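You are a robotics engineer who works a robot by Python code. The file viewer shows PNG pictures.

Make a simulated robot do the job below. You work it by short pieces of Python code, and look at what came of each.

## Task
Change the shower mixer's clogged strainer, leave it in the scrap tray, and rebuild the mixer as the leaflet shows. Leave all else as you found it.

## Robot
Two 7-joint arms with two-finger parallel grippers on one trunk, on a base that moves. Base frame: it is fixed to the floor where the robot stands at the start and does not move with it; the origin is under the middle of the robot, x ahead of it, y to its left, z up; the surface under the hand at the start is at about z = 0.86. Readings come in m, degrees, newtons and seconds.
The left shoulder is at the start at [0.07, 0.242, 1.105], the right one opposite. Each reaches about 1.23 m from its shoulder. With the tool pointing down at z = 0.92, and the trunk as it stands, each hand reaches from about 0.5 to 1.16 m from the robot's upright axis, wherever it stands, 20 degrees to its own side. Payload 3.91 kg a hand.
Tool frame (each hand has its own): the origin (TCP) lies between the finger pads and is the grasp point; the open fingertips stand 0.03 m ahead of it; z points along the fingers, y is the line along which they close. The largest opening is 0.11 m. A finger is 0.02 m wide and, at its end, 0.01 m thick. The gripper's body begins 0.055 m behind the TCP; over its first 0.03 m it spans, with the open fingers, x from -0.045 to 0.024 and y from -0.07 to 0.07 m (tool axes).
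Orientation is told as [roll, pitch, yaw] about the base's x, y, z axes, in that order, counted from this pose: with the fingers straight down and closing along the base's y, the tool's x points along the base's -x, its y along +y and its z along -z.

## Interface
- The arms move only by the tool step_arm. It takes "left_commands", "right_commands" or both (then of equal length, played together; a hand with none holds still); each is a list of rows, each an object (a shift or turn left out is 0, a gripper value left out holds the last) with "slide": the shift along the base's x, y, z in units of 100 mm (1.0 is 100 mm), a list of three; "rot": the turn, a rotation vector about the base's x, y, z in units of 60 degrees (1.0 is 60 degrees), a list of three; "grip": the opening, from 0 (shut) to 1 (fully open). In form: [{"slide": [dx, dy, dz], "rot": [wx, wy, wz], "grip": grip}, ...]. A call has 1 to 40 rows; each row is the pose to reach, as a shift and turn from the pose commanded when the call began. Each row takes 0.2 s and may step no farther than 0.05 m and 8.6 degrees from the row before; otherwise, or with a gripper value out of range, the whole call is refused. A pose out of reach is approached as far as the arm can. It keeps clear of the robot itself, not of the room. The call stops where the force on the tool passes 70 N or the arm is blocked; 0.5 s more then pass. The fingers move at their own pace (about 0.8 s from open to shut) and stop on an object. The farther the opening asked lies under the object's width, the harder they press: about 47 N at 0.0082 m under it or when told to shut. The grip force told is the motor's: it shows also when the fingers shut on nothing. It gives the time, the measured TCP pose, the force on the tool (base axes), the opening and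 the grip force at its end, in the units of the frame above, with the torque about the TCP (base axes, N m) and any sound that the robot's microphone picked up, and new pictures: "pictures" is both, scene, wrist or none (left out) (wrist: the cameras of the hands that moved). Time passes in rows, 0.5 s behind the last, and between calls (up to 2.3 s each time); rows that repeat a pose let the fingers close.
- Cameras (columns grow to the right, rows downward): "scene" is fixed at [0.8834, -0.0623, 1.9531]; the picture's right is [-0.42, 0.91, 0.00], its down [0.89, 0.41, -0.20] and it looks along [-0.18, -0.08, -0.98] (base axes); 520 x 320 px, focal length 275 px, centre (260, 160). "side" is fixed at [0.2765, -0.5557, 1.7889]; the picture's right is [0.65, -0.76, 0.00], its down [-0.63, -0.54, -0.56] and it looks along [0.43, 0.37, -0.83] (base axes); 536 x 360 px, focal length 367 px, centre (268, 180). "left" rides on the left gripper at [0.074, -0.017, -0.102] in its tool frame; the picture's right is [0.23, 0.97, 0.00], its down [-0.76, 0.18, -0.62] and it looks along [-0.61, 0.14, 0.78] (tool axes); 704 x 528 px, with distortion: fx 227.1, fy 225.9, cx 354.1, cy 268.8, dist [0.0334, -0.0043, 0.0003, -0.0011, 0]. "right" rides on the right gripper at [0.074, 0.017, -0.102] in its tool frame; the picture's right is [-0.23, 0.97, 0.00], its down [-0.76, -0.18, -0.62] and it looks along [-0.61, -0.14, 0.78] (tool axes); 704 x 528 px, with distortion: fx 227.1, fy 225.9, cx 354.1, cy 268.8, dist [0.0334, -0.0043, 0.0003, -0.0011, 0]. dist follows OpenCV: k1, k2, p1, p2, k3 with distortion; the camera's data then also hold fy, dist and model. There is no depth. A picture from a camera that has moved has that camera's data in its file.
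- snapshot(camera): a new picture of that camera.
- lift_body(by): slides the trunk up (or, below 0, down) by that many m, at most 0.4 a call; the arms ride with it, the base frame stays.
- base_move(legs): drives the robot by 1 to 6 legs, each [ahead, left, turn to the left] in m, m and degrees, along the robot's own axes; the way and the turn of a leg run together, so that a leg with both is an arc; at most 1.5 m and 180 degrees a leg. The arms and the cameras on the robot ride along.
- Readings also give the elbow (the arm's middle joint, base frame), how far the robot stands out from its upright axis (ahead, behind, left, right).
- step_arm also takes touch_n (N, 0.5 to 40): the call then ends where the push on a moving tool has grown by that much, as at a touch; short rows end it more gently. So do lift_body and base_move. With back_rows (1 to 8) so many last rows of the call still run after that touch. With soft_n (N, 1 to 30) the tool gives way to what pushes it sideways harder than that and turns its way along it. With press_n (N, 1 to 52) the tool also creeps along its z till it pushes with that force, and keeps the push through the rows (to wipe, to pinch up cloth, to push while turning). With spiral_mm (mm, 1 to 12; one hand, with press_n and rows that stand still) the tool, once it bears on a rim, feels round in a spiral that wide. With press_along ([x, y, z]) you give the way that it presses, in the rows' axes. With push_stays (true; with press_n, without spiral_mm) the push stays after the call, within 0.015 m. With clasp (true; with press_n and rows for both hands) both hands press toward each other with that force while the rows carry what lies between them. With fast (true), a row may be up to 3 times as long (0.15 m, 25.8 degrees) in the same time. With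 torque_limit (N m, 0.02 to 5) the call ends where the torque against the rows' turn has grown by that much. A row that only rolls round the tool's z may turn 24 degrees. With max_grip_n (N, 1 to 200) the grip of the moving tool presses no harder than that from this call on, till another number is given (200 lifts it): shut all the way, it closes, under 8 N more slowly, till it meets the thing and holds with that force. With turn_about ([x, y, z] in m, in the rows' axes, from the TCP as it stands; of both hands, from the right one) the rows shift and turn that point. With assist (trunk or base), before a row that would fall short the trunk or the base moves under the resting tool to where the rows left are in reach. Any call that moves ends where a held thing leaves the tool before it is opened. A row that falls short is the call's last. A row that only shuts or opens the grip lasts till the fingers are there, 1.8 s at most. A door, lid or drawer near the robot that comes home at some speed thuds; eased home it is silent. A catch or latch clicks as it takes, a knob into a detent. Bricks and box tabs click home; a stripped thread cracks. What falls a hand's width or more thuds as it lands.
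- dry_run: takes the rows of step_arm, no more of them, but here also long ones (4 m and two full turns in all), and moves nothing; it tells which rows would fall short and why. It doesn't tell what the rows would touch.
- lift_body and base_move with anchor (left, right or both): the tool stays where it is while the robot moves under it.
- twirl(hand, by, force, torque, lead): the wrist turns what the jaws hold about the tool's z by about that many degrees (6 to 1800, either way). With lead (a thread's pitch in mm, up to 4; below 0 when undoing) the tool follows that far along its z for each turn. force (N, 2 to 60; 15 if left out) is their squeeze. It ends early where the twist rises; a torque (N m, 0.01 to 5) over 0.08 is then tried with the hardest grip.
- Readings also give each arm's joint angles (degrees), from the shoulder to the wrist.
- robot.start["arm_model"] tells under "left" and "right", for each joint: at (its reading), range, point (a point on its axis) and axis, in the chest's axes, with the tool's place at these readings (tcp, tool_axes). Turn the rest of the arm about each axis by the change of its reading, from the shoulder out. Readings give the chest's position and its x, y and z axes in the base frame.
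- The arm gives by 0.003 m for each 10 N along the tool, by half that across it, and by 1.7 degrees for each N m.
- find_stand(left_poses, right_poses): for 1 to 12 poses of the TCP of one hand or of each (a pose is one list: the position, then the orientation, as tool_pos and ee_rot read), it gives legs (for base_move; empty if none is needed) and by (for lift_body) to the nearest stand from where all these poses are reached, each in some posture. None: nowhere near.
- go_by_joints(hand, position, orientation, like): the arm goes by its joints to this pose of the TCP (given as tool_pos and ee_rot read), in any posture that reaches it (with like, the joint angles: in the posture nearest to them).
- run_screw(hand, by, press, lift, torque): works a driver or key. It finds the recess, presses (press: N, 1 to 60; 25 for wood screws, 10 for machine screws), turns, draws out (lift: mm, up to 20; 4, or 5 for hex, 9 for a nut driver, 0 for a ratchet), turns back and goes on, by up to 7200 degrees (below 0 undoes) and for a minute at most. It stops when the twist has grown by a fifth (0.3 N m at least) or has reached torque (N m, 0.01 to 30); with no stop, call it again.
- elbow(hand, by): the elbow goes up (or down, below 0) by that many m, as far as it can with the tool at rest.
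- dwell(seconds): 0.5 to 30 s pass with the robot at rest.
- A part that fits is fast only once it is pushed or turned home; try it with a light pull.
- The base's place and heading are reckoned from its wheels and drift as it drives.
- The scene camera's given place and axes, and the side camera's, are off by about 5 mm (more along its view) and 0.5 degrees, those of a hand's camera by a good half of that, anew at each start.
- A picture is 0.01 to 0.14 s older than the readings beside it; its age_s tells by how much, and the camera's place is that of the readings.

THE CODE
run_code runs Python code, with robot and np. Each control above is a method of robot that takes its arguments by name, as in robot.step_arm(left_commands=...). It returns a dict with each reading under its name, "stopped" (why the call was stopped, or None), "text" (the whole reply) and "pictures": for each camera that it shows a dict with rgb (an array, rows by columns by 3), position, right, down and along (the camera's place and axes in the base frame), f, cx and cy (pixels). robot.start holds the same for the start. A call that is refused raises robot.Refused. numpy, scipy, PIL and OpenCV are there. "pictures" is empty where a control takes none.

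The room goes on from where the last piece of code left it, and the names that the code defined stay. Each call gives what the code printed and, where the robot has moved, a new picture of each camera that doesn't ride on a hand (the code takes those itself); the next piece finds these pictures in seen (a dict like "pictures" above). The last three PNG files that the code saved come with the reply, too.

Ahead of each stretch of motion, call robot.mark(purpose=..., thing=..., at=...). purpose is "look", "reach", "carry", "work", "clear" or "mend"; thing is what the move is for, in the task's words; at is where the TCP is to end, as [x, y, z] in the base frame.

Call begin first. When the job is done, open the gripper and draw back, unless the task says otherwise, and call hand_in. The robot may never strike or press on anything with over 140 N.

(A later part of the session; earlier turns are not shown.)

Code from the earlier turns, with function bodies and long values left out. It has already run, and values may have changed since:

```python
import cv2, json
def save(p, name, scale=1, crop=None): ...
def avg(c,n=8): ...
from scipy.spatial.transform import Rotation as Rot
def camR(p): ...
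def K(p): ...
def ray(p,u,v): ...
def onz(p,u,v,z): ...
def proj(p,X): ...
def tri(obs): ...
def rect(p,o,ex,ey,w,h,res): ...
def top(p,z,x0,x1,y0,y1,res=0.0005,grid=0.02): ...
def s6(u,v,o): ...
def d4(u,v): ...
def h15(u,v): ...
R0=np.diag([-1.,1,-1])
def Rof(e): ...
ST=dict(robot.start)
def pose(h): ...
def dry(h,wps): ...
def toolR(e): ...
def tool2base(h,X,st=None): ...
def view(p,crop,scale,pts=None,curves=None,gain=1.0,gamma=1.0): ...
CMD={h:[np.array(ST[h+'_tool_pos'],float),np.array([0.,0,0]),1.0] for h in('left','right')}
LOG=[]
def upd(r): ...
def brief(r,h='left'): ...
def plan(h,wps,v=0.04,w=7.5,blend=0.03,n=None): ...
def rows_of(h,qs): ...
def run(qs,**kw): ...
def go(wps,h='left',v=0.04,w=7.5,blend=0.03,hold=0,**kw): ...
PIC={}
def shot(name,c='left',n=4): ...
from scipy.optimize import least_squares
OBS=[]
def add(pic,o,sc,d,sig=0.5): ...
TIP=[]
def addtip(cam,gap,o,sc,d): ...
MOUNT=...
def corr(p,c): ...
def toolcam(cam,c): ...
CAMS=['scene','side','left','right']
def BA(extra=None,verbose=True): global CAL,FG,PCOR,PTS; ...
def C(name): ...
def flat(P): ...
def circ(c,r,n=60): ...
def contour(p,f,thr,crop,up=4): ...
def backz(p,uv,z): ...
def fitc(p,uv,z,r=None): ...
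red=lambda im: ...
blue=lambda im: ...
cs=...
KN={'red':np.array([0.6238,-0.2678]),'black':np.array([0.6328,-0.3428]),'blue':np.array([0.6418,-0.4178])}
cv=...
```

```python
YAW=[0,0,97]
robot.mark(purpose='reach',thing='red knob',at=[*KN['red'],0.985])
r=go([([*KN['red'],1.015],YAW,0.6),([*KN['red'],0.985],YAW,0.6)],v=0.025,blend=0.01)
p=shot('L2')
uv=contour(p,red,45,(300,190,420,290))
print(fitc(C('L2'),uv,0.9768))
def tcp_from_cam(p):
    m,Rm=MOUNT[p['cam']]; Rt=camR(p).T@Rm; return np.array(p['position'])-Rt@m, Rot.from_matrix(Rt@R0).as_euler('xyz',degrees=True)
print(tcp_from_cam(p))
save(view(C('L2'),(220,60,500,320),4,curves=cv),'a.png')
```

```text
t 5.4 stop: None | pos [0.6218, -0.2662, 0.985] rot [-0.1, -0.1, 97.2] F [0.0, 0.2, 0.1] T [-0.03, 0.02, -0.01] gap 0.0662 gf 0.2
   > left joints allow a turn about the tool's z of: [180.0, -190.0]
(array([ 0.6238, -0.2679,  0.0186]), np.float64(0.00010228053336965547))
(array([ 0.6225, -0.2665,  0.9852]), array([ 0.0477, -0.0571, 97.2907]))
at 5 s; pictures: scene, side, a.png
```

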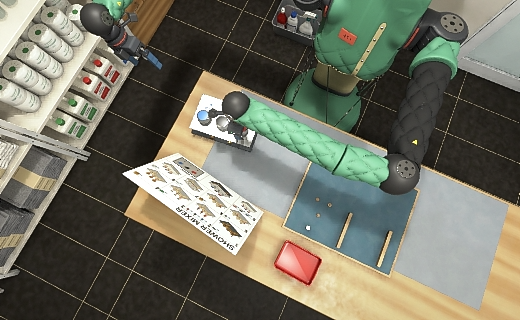

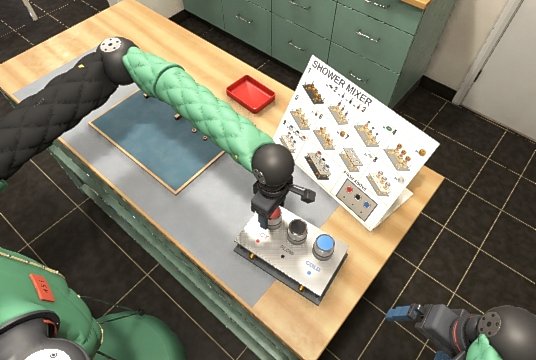

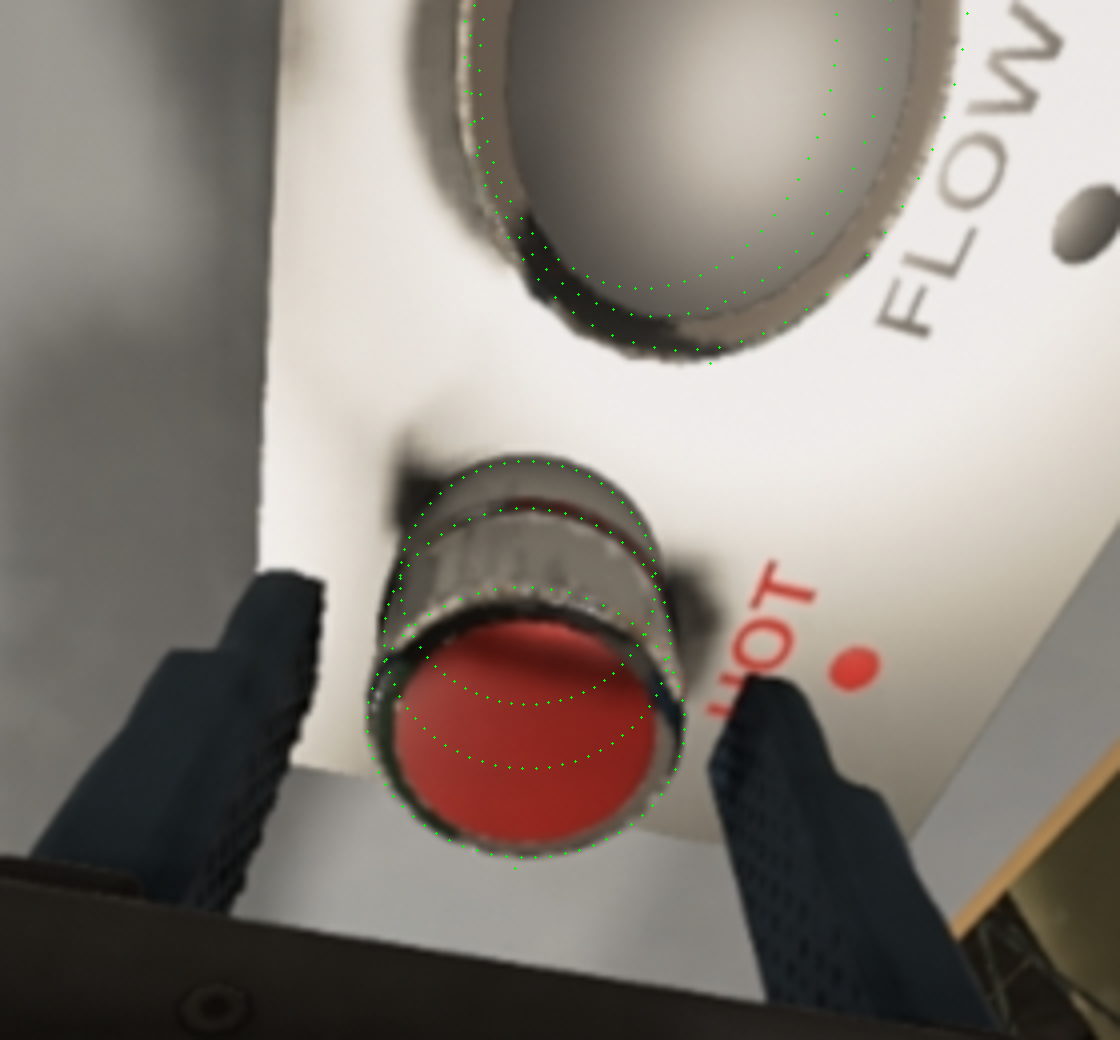

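```python
def meas(h='left'):
    p=robot.snapshot(camera=h)['pictures'][h]; t,e=tcp_from_cam(p)
    return (t+np.array(ST[h+'_tool_pos']))/2, e
def sync(h='left'):
    t,e=meas(h); CMD[h][0]=t; return t,e
def grip(g,h='left',pos=None,**kw):
    p,e,g0=CMD[h]; qs=[]
    if pos is not None: p=np.array(pos,float); qs.append(np.r_[p,e,g0])
    qs.append(np.r_[p,e,g]); return run({h:qs},**kw)
sync()
r=grip(0.0,pos=[*KN['red'],0.985],max_grip_n=25)
print(meas())
```

```text
Traceback (most recent call last):
  File "code17", line 11, in <module>
    sync()
    ~~~~^^
  File "code17", line 6, in sync
    t,e=meas(h); CMD[h][0]=t; return t,e
        ~~~~^^^
  File "code17", line 3, in meas
    p=robot.snapshot(camera=h)['pictures'][h]; t,e=tcp_from_cam(p)
                                                   ~~~~~~~~~~~~^^^
  File "code16", line 9, in tcp_from_cam
    m,Rm=MOUNT[p['cam']]; Rt=camR(p).T@Rm; return np.array(p['position'])-Rt@m, Rot.from_matrix(Rt@R0).as_euler('xyz',degrees=True)
               ~^^^^^^^
KeyError: 'cam'
at 5 s; pictures: none, as the robot has not moved
```

```python
def meas(h='left'):
    p=dict(robot.snapshot(camera=h)['pictures'][h]); p['cam']=h; t,e=tcp_from_cam(p)
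    return (t+np.array(ST[h+'_tool_pos']))/2, e
sync()
r=grip(0.0,pos=[*KN['red'],0.985],max_grip_n=25)
print(meas())
```

```text
t 6.8 stop: None | pos [0.625, -0.2686, 0.9849] rot [0.0, -0.1, 97.2] F [0.2, 0.7, 0.2] T [0.08, 0.01, 0.01] gap 0.0466 gf 21.5
   > left joints allow a turn about the tool's z of: [180.0, -190.0]
(array([ 0.6245, -0.2691,  0.9857]), array([ 0.084 , -0.1947, 97.2438]))
at 7 s; pictures: scene, side
```

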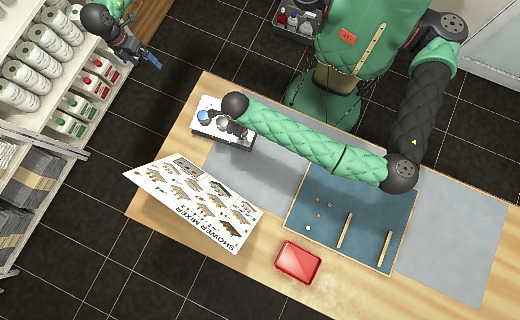

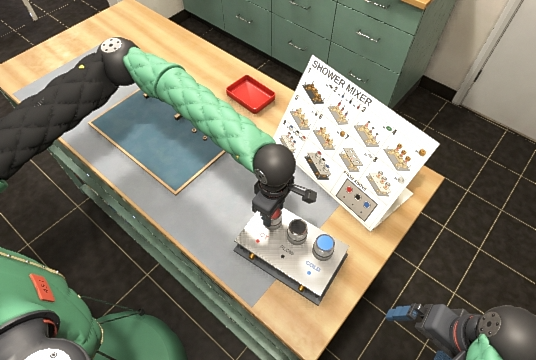

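```python
p=shot('L3'); print(fitc(C('L3'),contour(p,red,35,(300,190,420,290)),0.9768))
GR={'red':CMD['left'][0].copy()}
robot.mark(purpose='work',thing='red knob, pull off its stem',at=[*KN['red'],1.02])
r=go([([*KN['red'],1.02],)],v=0.008,touch_n=15)
p=shot('L4');q=shot('R4','right')
save(view(C('L4'),(220,60,500,320),4),'a.png')
save(view(C('R4'),(470,100,704,260),5),'b.png')
```

```text
(array([ 0.624 , -0.2678,  0.019 ]), np.float64(0.00012790189991035775))
t 8.7 stop: None | pos [0.6229, -0.2659, 1.0197] rot [0.2, -0.2, 97.2] F [-0.3, 0.1, -0.6] T [-0.01, -0.03, -0.01] gap 0.0466 gf 21.4
   > left joints allow a turn about the tool's z of: [180.0, -190.0]
   > heard: pop
at 9 s; pictures: scene, side, a.png, b.png
```

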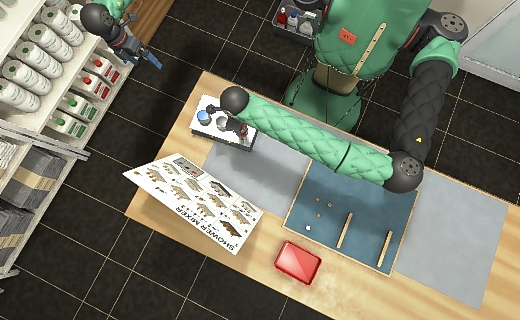

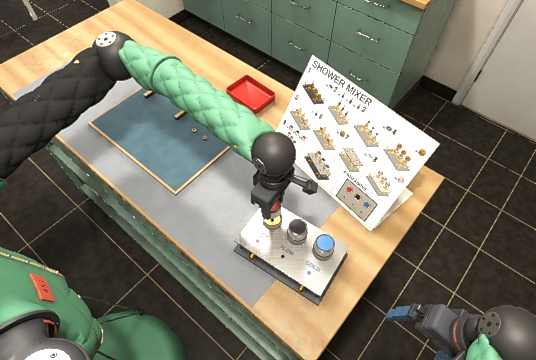

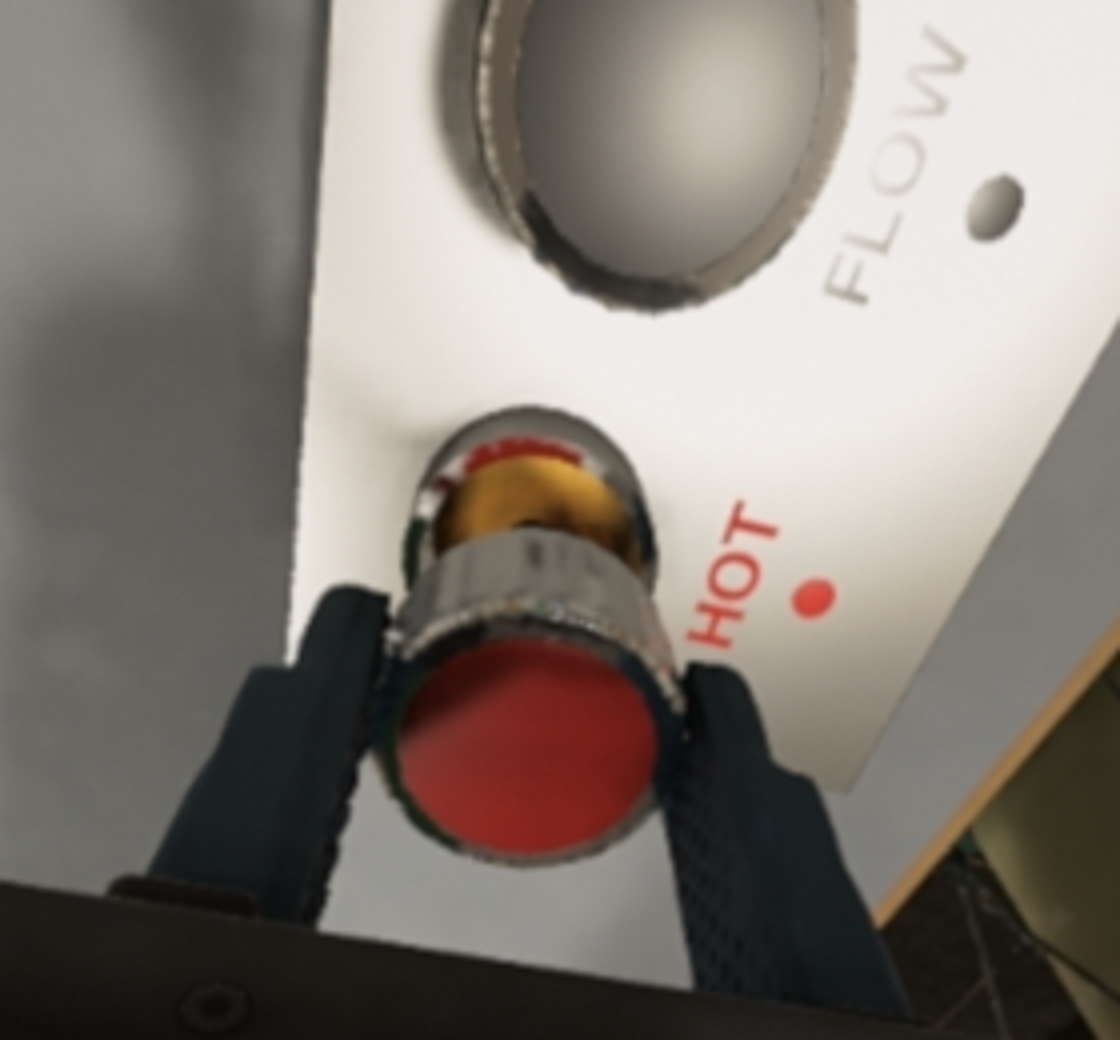

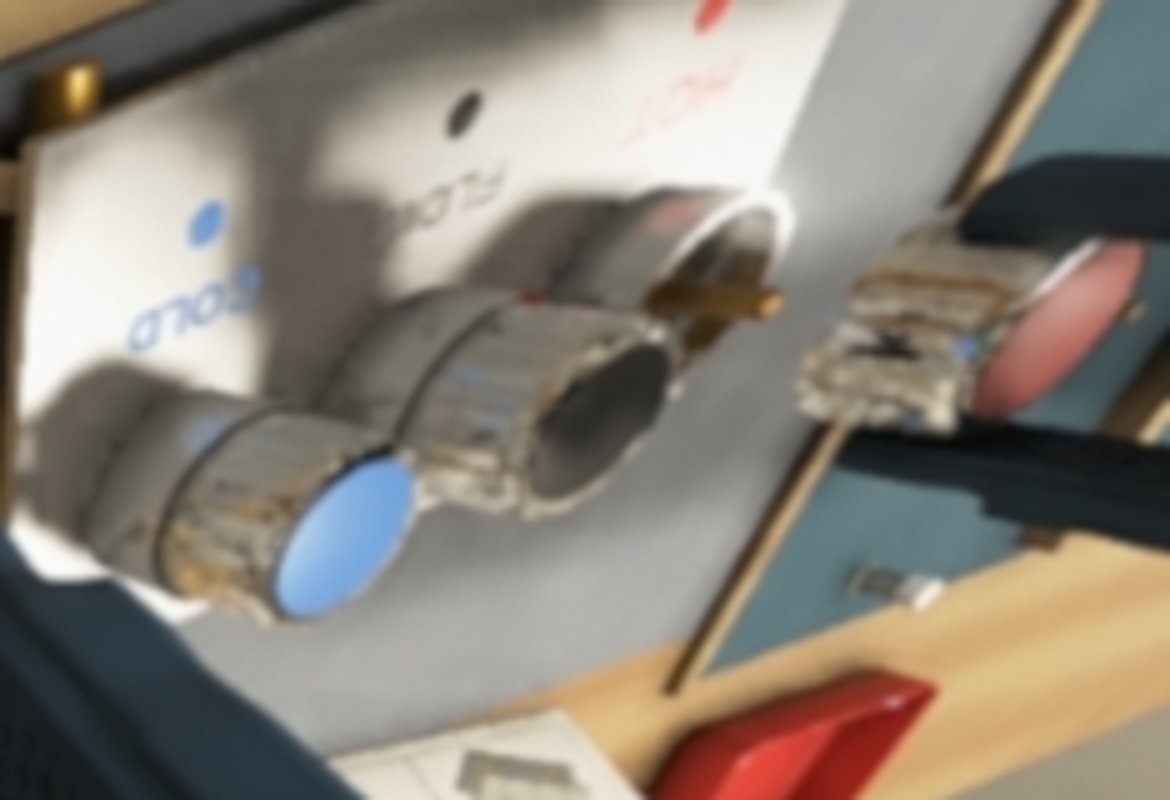

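```python
print(meas(), fitc(C('L4'),contour(PIC['L4'],red,35,(300,190,420,290)),0.9768+0.035))
PARK={'red':np.array([0.672,0.066]),'black':np.array([0.672,0.128]),'blue':np.array([0.672,0.19]),
      's_red':np.array([0.59,0.066]),'s_black':np.array([0.59,0.128]),'s_blue':np.array([0.59,0.19])}
robot.mark(purpose='carry',thing='red knob to the mat',at=[*PARK['red'],0.898])
r=go([([0.63,-0.2,1.025],),([*PARK['red'],0.97],),([*PARK['red'],0.907],)],blend=0.05)
print(meas())
r=go([([*PARK['red'],0.89],)],v=0.003,touch_n=3)
print(meas())
p=shot('L5'); save(p,'a.png',1.5)
```

```text
(array([ 0.623 , -0.2672,  1.0204]), array([ 0.0997, -0.0536, 97.2138])) (array([ 0.6231, -0.2672,  0.0188]), np.float64(0.00014158984531140693))
t 12.2 stop: None | pos [0.6734, 0.0647, 0.9093] rot [0.2, -0.2, 97.2] F [0.1, 0.0, -1.2] T [0.01, -0.01, -0.01] gap 0.0466 gf 21.5
   > left joints allow a turn about the tool's z of: [160.0, -180.0]
(array([0.6736, 0.0644, 0.9086]), array([ 0.0044, -0.0489, 97.1918]))
t 13.3 stop: stopped in row 3 (left hand): the force on the tool changed by as much as was asked; the commanded pose now lies on the row's line, as far along as the tool got | pos [0.6737, 0.0645, 0.9059] rot [0.1, -0.2, 97.2] F [-0.3, -0.5, 0.0] T [-0.03, -0.01, 0.01] gap 0.0466 gf 21.5
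   > left joints allow a turn about the tool's z of: [160.0, -180.0]
   > stopped in row 3 (left hand): the force on the tool changed by as much as was asked; the commanded pose now lies on the row's line, as far along as the tool got
(array([0.6735, 0.0647, 0.9058]), array([ 0.1295, -0.0155, 97.0403]))
at 13 s; pictures: scene, side, a.png
```

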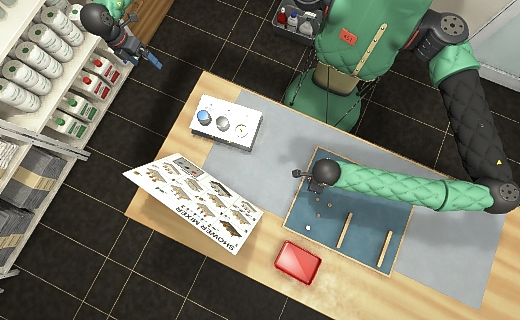

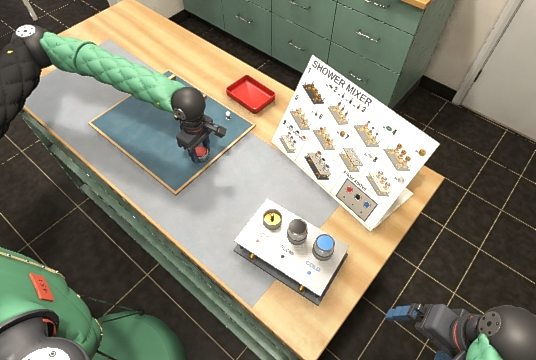

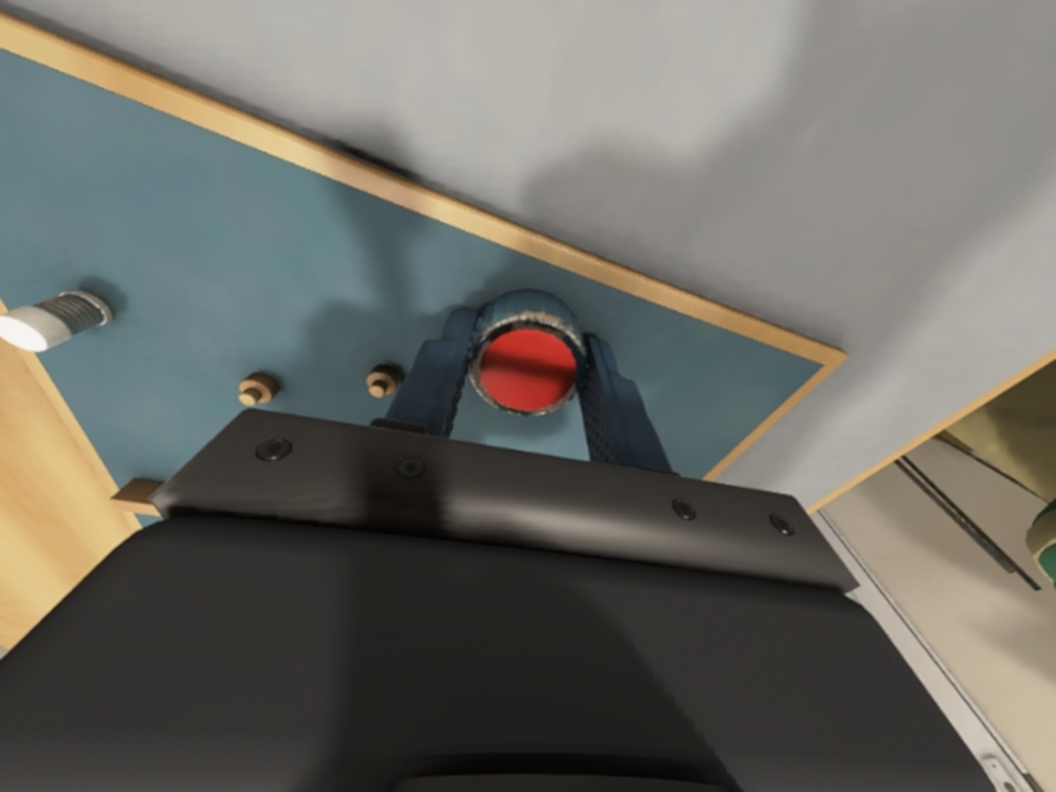

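```python
c=[0.6231,-0.2672]
cv=[circ([*c,0.975+0.035],0.023),circ([*c,0.949+0.035],0.023),circ([*KN['red'],0.948],0.025),circ([*KN['red'],0.965],0.004,12)]
save(view(C('R4'),(580,120,704,200),9,curves=cv),'a.png')
ns=PTS['ns']
cv=[circ([ns[0],ns[1],z],0.008,20) for z in (0.866,0.8944)]
save(view(C('L5'),(0,170,290,290),5,curves=cv,pts=[PTS[k] for k in('st1','st3','r1f')]),'b.png')
save(view(C('L5'),(290,170,580,290),5,curves=[circ([0.6735,0.0655,0.9058-0.036],0.023),circ([0.6735,0.0655,0.9058-0.0085],0.019)],pts=[PTS['mnr']]),'c.png')
```

```text
at 13 s; pictures: a.png, b.png, c.png
```

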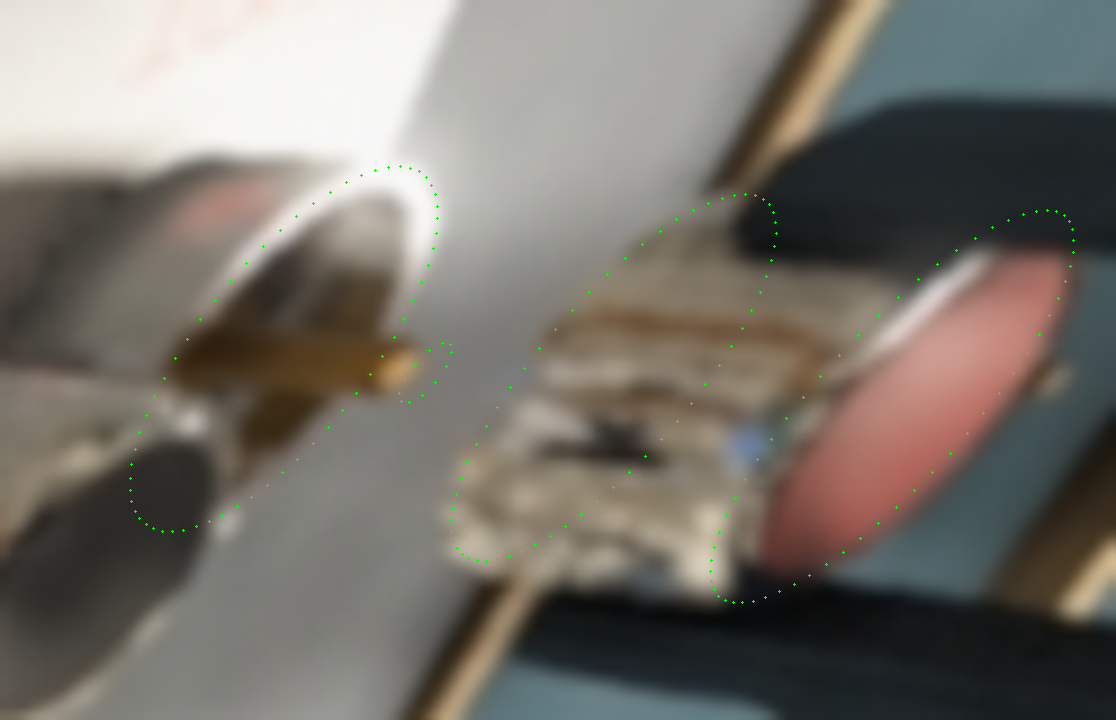

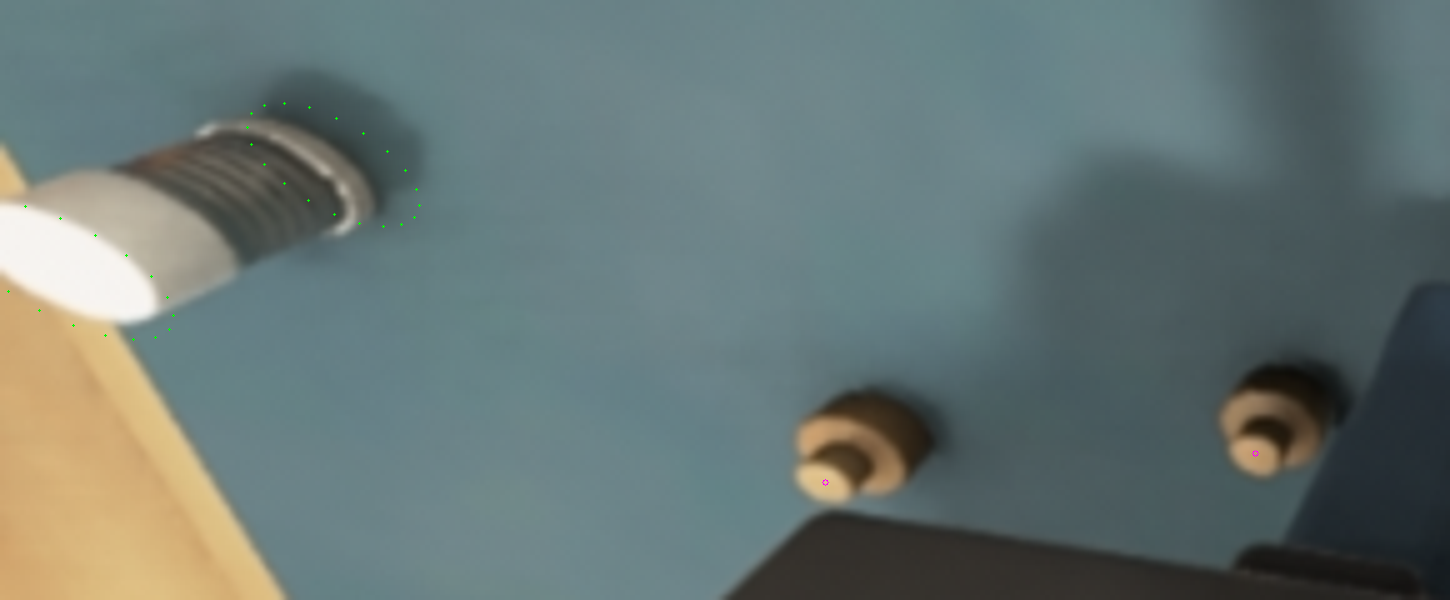

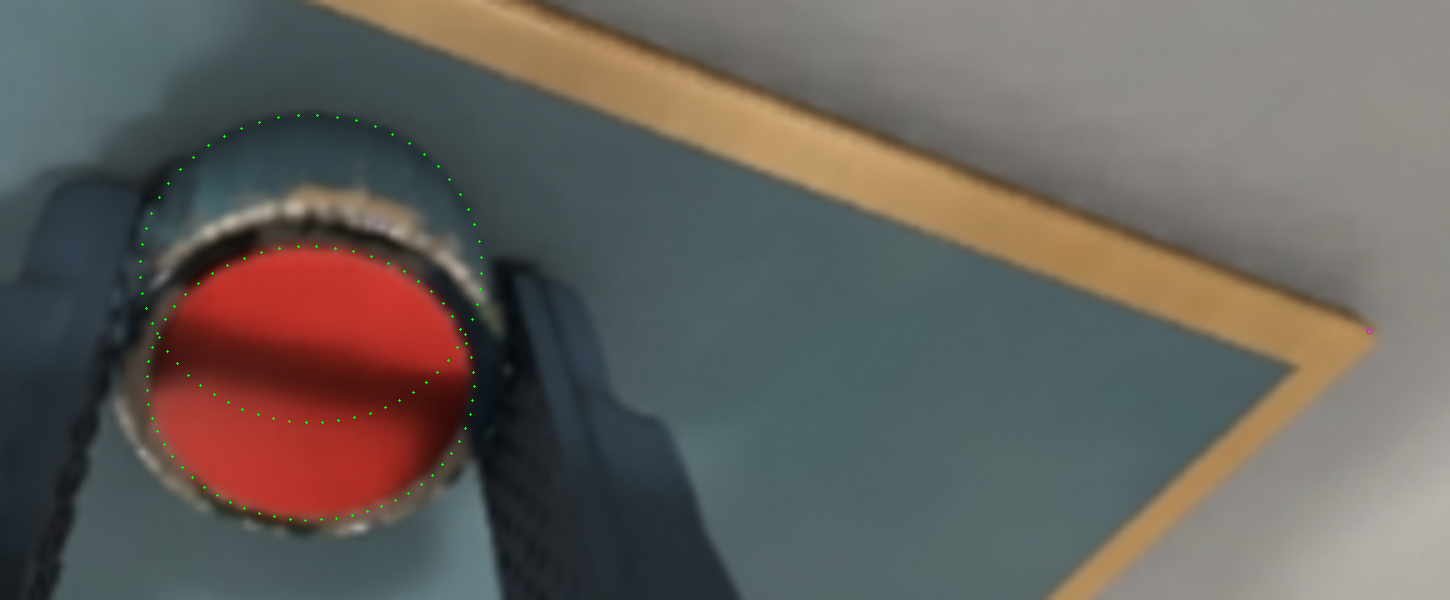

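```python
PLACED={'red':meas()[0]}
def release_and_go(g,wps,thing,nxt,v=0.04,blend=0.04,lift=0.045):
    p,e,g0=CMD['left']
    robot.mark(purpose='clear',thing=thing,at=[*p[:2],p[2]+lift])
    r=grip(g)
    robot.mark(purpose='reach',thing=nxt,at=list(map(float,wps[-1][0])))
    return go([([*p[:2],p[2]+lift],)]+wps,v=v,blend=blend)
r=release_and_go(0.6,[([0.65,-0.1,1.03],),([*KN['black'],1.035],),([*KN['black'],0.985],)],'red knob','black knob',lift=0.06,blend=0.025)
print(meas())
p=shot('L6')
cv=[circ([*KN['black'],0.9768],0.019),circ([*KN['black'],0.948],0.025),circ([*KN['blue'],0.9768],0.019)]
save(view(C('L6'),(220,20,500,320),4,curves=cv),'a.png')
```

```text
t 13.9 stop: None | pos [0.6734, 0.0642, 0.9054] rot [0.2, -0.3, 97.2] F [-0.7, -0.6, -0.5] T [0.01, -0.03, 0.01] gap 0.0663 gf 0.1
   > left joints allow a turn about the tool's z of: [160.0, -180.0]
t 18.0 stop: None | pos [0.6319, -0.3403, 0.9837] rot [0.1, -0.2, 97.2] F [-0.9, 0.1, 0.0] T [-0.05, 0.03, 0.01] gap 0.0663 gf 0.0
   > left joints allow a turn about the tool's z of: [180.0, -180.0]
(array([ 0.6319, -0.3408,  0.9845]), array([ 0.2143, -0.1438, 97.0772]))
at 18 s; pictures: scene, side, a.png
```

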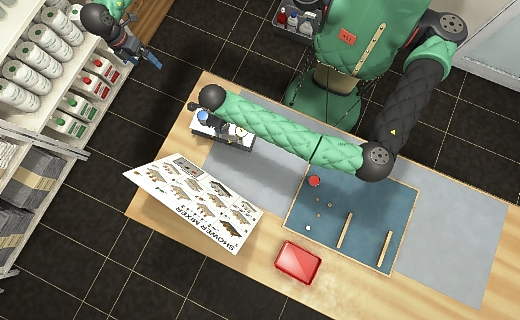

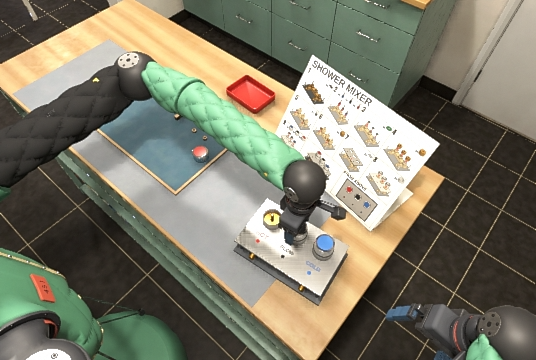

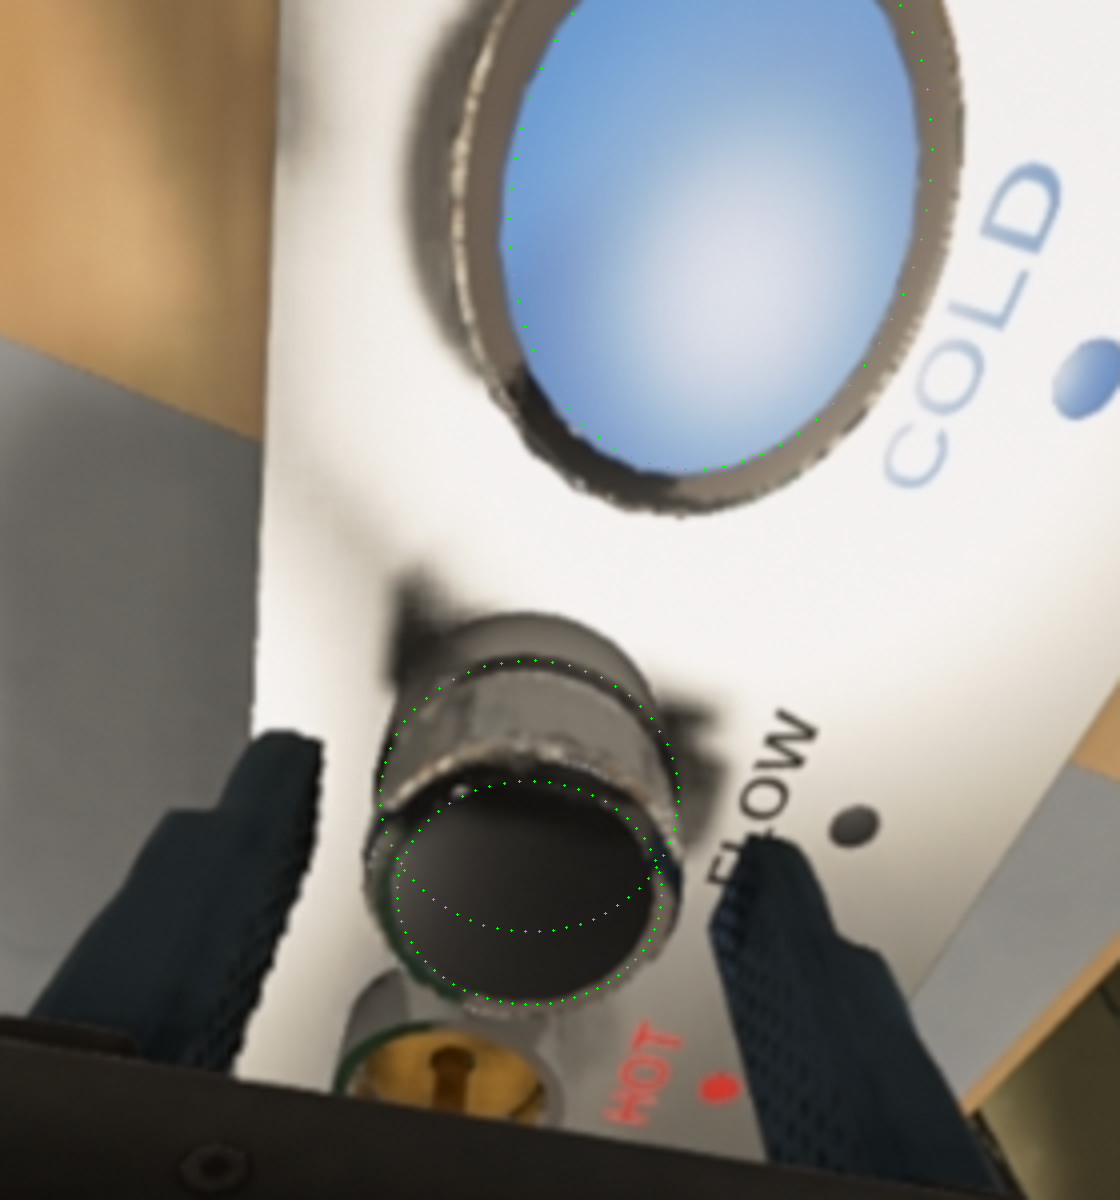

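```python
def pick_knob(k,corr_=(0,0)):
    p=CMD['left'][0].copy(); p[:2]+=corr_
    r=grip(0.0,pos=p if np.any(corr_) else None,max_grip_n=25)
    assert 0.044<r['left_finger_gap']<0.049
    shot('G_'+k); print(meas())
    robot.mark(purpose='work',thing=k+' knob, pull off its stem',at=[*p[:2],1.012])
    r=go([([*p[:2],1.012],)],v=0.008,touch_n=15)
    assert not r['stopped']
    return p
def park(k,z,via,thing):
    robot.mark(purpose='carry',thing=thing+' to the mat',at=[*PARK[k],z])
    r=go(via+[([*PARK[k],z+0.065],),([*PARK[k],z+0.004],)],blend=0.03)
    assert not r['stopped']
    r=go([([*PARK[k],z-0.006],)],v=0.003,touch_n=3)
    PLACED[k]=meas()[0]; print('placed',PLACED[k]); shot('P_'+k)
    return r
p=pick_knob('black',(0.001,-0.0012))
r=park('black',0.9055,[([*p[:2],1.035],),([0.65,-0.15,1.03],)],'black knob')
save(PIC['P_black'],'a.png',1.5)
```

```text
t 19.5 stop: None | pos [0.6335, -0.3417, 0.9858] rot [0.2, -0.2, 97.2] F [0.6, 1.5, -0.2] T [0.08, 0.01, 0.01] gap 0.0463 gf 21.3
   > left joints allow a turn about the tool's z of: [180.0, -180.0]
(array([ 0.6332, -0.342 ,  0.9862]), array([ 0.1808, -0.0614, 97.0986]))
t 21.9 stop: None | pos [0.6328, -0.3428, 1.0126] rot [0.2, -0.1, 97.2] F [0.4, 0.1, -0.4] T [0.02, 0.0, 0.01] gap 0.0463 gf 20.9
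   > left joints allow a turn about the tool's z of: [180.0, -170.0]
   > heard: pop
t 25.7 stop: None | pos [0.6708, 0.1319, 0.9089] rot [0.2, -0.1, 97.2] F [0.2, -0.3, -0.4] T [0.03, -0.02, -0.01] gap 0.0463 gf 21.7
   > left joints allow a turn about the tool's z of: [160.0, -180.0]
t 27.0 stop: stopped in row 4 (left hand): the force on the tool changed by as much as was asked; the commanded pose now lies on the row's line, as far along as the tool got | pos [0.6706, 0.1304, 0.9047] rot [0.2, -0.1, 97.2] F [0.4, 0.8, 1.5] T [0.02, -0.03, 0.01] gap 0.0463 gf 21.6
   > left joints allow a turn about the tool's z of: [160.0, -180.0]
   > stopped in row 4 (left hand): the force on the tool changed by as much as was asked; the commanded pose now lies on the row's line, as far along as the tool got
placed [0.671  0.1297 0.9053]
at 27 s; pictures: scene, side, a.png
```

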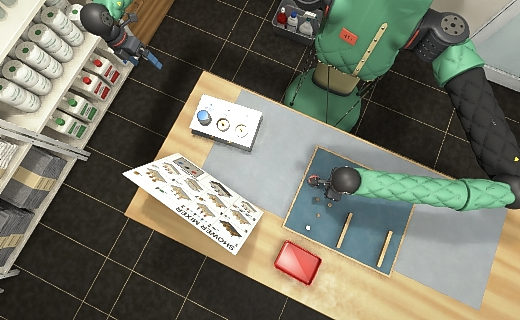

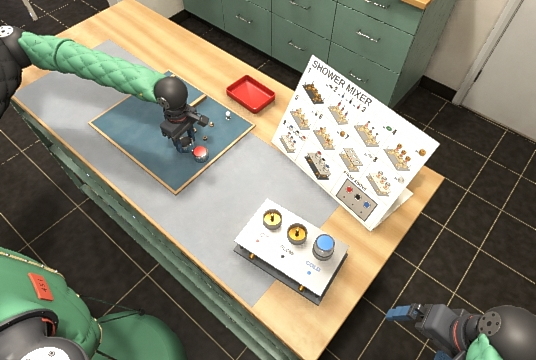

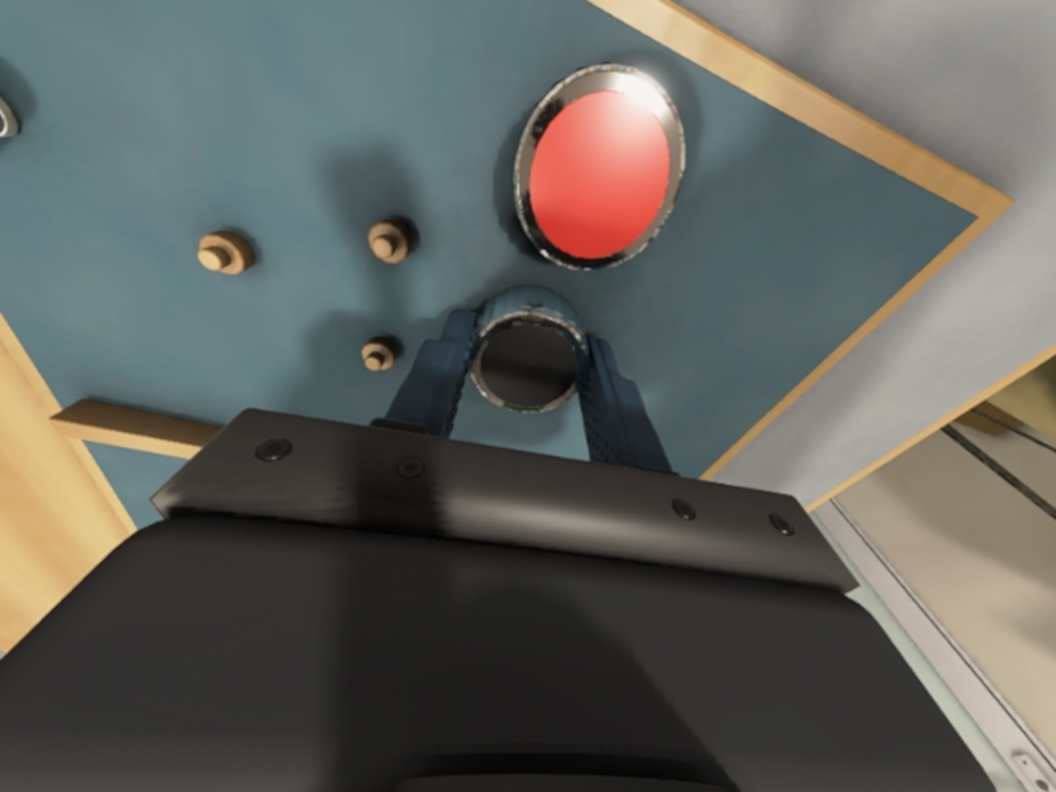

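```python
def run(qs,**kw):
    start={h:CMD[h][0].copy() for h in qs}
    r=robot.step_arm(**{h+'_commands':rows_of(h,q) for h,q in qs.items()},**kw)
    upd(r)
    for h,q in qs.items():
        CMD[h]=[q[-1][:3].copy(),q[-1][3:6].copy(),float(q[-1][6])]
        if r['stopped'] or kw.get('press_n') or kw.get('soft_n'):
            m=np.array(r[h+'_tool_pos'],float); d=q[-1][:3]-start[h]
            if np.linalg.norm(d[:2])<0.004 and not kw.get('spiral_mm') and not kw.get('soft_n'): CMD[h][0][2]=m[2]
            else: CMD[h][0]=m
        brief(r,h)
    LOG.append({k:v for k,v in r.items() if k!='pictures'})
    return r
def brief(r,h='left'):
    print('t',r.get('time_s'),'stop:',r.get('stopped'),'| pos',r[h+'_tool_pos'],'rot',r[h+'_ee_rot'],'F',r[h+'_contact_force'],'T',r[h+'_ft_torque'],'gap',r[h+'_finger_gap'],'gf',r[h+'_finger_force'])
    known=('time_s','left_','right_','trunk','robot x','stands out','chest','at ','left joints','right joints','stopped')
    for l in r['text'].split('\n'):
        if l.strip() and not l.startswith(known): print('   >',l)
r=release_and_go(0.6,[([0.655,-0.1,1.03],),([*KN['blue'],1.035],),([*KN['blue'],0.985],)],'black knob','blue knob',lift=0.06,blend=0.025)
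print(meas(),ST['left_elbow'],ST['left_joint angles'])
p=shot('L7')
print(fitc(C('L7'),contour(p,blue,30,(300,190,420,290)),0.9768))
cv=[circ([*KN['blue'],0.948],0.025),circ([*KN['blue'],0.9768],0.019)]
save(view(C('L7'),(200,20,520,320),3.5,curves=cv),'a.png')
```

```text
t 27.6 stop: None | pos [0.6702, 0.1312, 0.9055] rot [0.2, -0.2, 97.2] F [-0.1, -0.5, -1.3] T [0.03, -0.03, 0.0] gap 0.0662 gf 0.0
t 31.7 stop: None | pos [0.6421, -0.4181, 0.9846] rot [0.2, -0.2, 97.2] F [-0.1, 0.8, 0.1] T [-0.02, -0.02, 0.03] gap 0.0662 gf 0.2
(array([ 0.6418, -0.4184,  0.9847]), array([ 0.219 , -0.1366, 97.2264])) [0.5829, 0.0884, 1.1787] [97.6, -12.6, -90.1, 76.0, -82.6, 89.8, 5.8]
(array([ 0.6416, -0.4175,  0.0186]), np.float64(0.0001086900066634422))
at 32 s; pictures: scene, side, a.png
```

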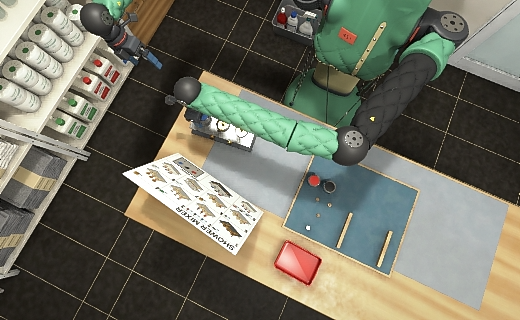

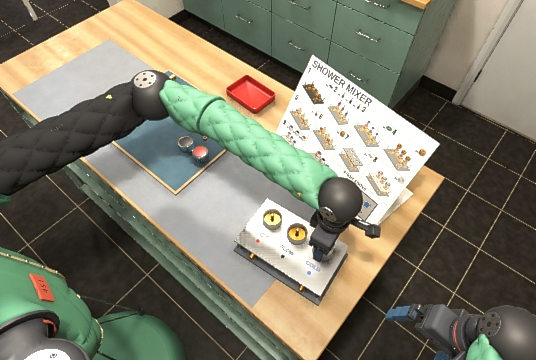

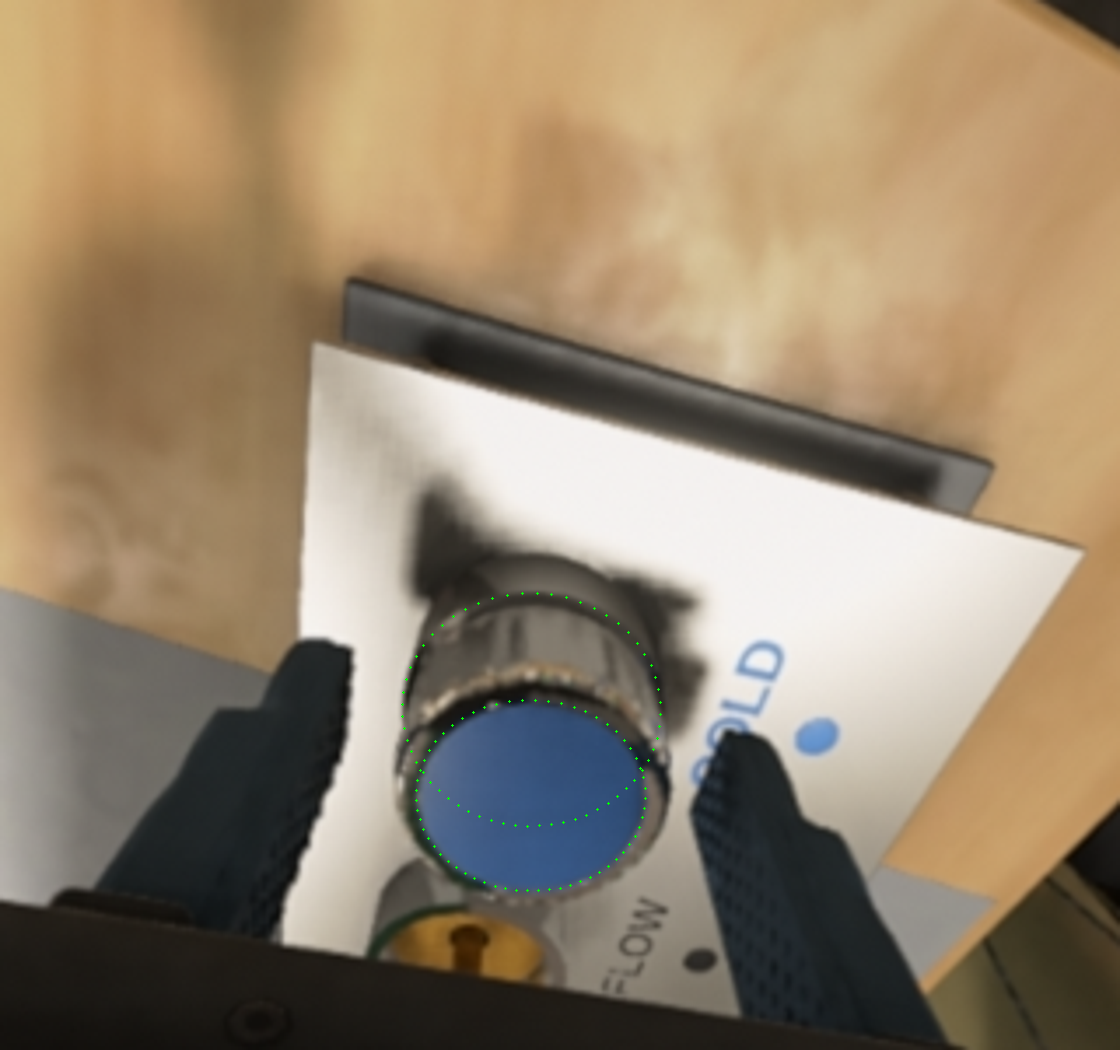

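```python
p=pick_knob('blue')
r=park('blue',0.9055,[([*p[:2],1.035],),([0.655,-0.15,1.03],)],'blue knob')
r=release_and_go(0.62,[([0.64,-0.1,1.015],),([*KN['red'],1.015],),([*KN['red'],0.959],)],'blue knob','sleeve at HOT',lift=0.06,blend=0.025)
print(meas())
p=shot('L8')
cv=[circ([*KN[k],0.948],0.025) for k in KN]+[circ([*KN[k],0.962],0.004,12) for k in KN]
save(view(C('L8'),(200,0,520,300),3.5,curves=cv),'a.png')
```

```text
t 33.0 stop: None | pos [0.642, -0.4179, 0.9858] rot [0.3, 0.2, 97.2] F [-1.5, -3.5, -0.2] T [-0.08, -0.03, 0.01] gap 0.0461 gf 22.8
(array([ 0.6421, -0.4182,  0.9856]), array([ 0.24  ,  0.1618, 97.1698]))
t 34.6 stop: None | pos [0.641, -0.4175, 1.0109] rot [0.2, 0.1, 97.3] F [-0.9, -0.7, -0.2] T [0.04, -0.01, -0.01] gap 0.046 gf 23.0
   > heard: pop
t 39.4 stop: None | pos [0.6727, 0.1873, 0.9084] rot [0.2, 0.0, 97.1] F [1.1, -0.3, -1.2] T [-0.01, 0.01, 0.0] gap 0.046 gf 22.6
t 40.7 stop: stopped in row 4 (left hand): the force on the tool changed by as much as was asked; the commanded pose now lies on the row's line, as far along as the tool got | pos [0.6732, 0.1894, 0.9056] rot [0.2, 0.0, 97.1] F [-0.1, 0.6, 0.6] T [-0.01, -0.02, 0.02] gap 0.046 gf 23.2
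placed [0.6725 0.1888 0.9055]
t 41.3 stop: None | pos [0.6722, 0.1896, 0.9053] rot [0.3, -0.1, 97.1] F [-0.1, 0.6, -0.4] T [0.0, 0.02, 0.01] gap 0.0682 gf 0.1
t 45.6 stop: None | pos [0.6228, -0.2657, 0.9591] rot [0.3, -0.1, 97.1] F [-0.4, 0.1, -0.2] T [-0.01, 0.01, -0.02] gap 0.0682 gf 0.1
(array([ 0.623 , -0.2663,  0.9605]), array([ 0.1393, -0.0029, 97.1518]))
at 46 s; pictures: scene, side, a.png
```

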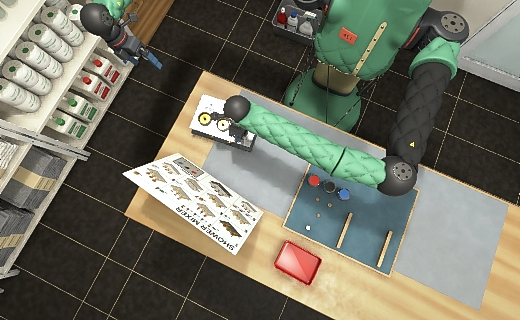

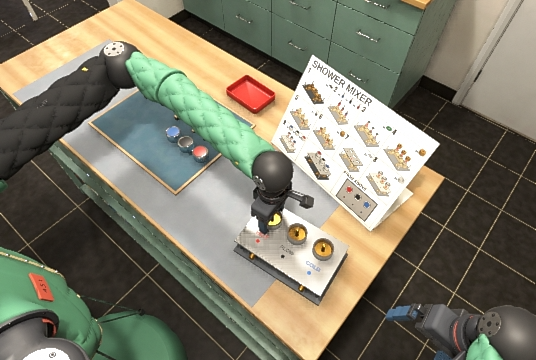

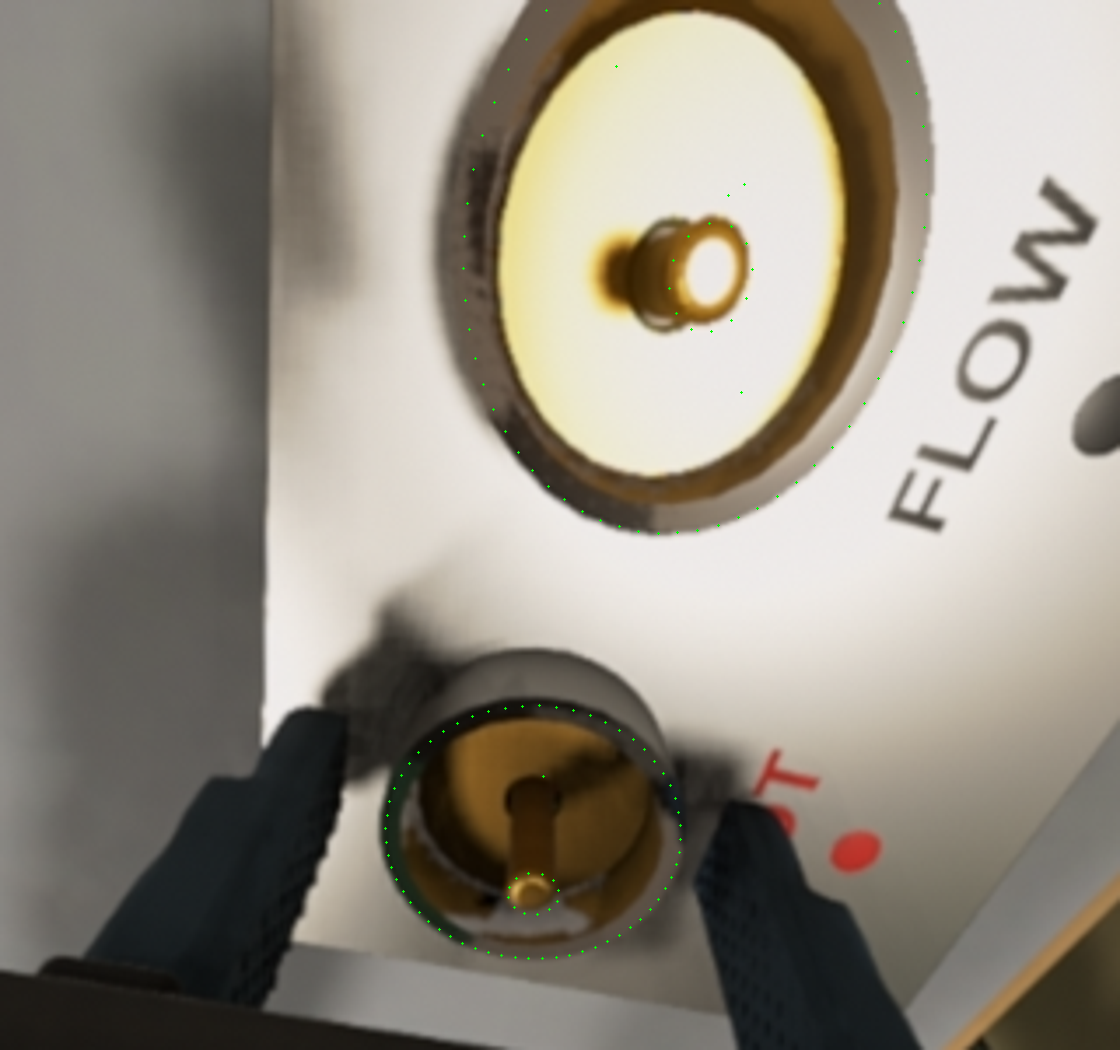

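```python
p=CMD['left'][0].copy(); p[:2]+=(0.0007,-0.0012)
r=grip(0.0,pos=p,max_grip_n=20)
shot('G_s_red'); print(meas())
robot.mark(purpose='work',thing='sleeve at HOT, pull off',at=[*p[:2],0.985])
r=go([([*p[:2],0.985],)],v=0.008,touch_n=15)
p_=shot('L9');q=shot('R9','right')
save(view(C('L9'),(200,0,520,300),3.5),'a.png')
save(view(C('R9'),(470,100,704,260),5),'b.png')
```

```text
t 47.4 stop: None | pos [0.6247, -0.2673, 0.9604] rot [0.4, -0.1, 97.0] F [-0.4, 0.0, 0.2] T [0.01, 0.0, 0.01] gap 0.0507 gf 18.6
(array([ 0.6237, -0.268 ,  0.9603]), array([ 0.2978, -0.2144, 97.0673]))
t 49.1 stop: None | pos [0.6238, -0.2689, 0.9831] rot [0.4, -0.1, 97.0] F [-0.5, 0.6, 0.1] T [0.0, 0.01, 0.03] gap 0.0507 gf 17.5
at 49 s; pictures: scene, side, a.png, b.png
```

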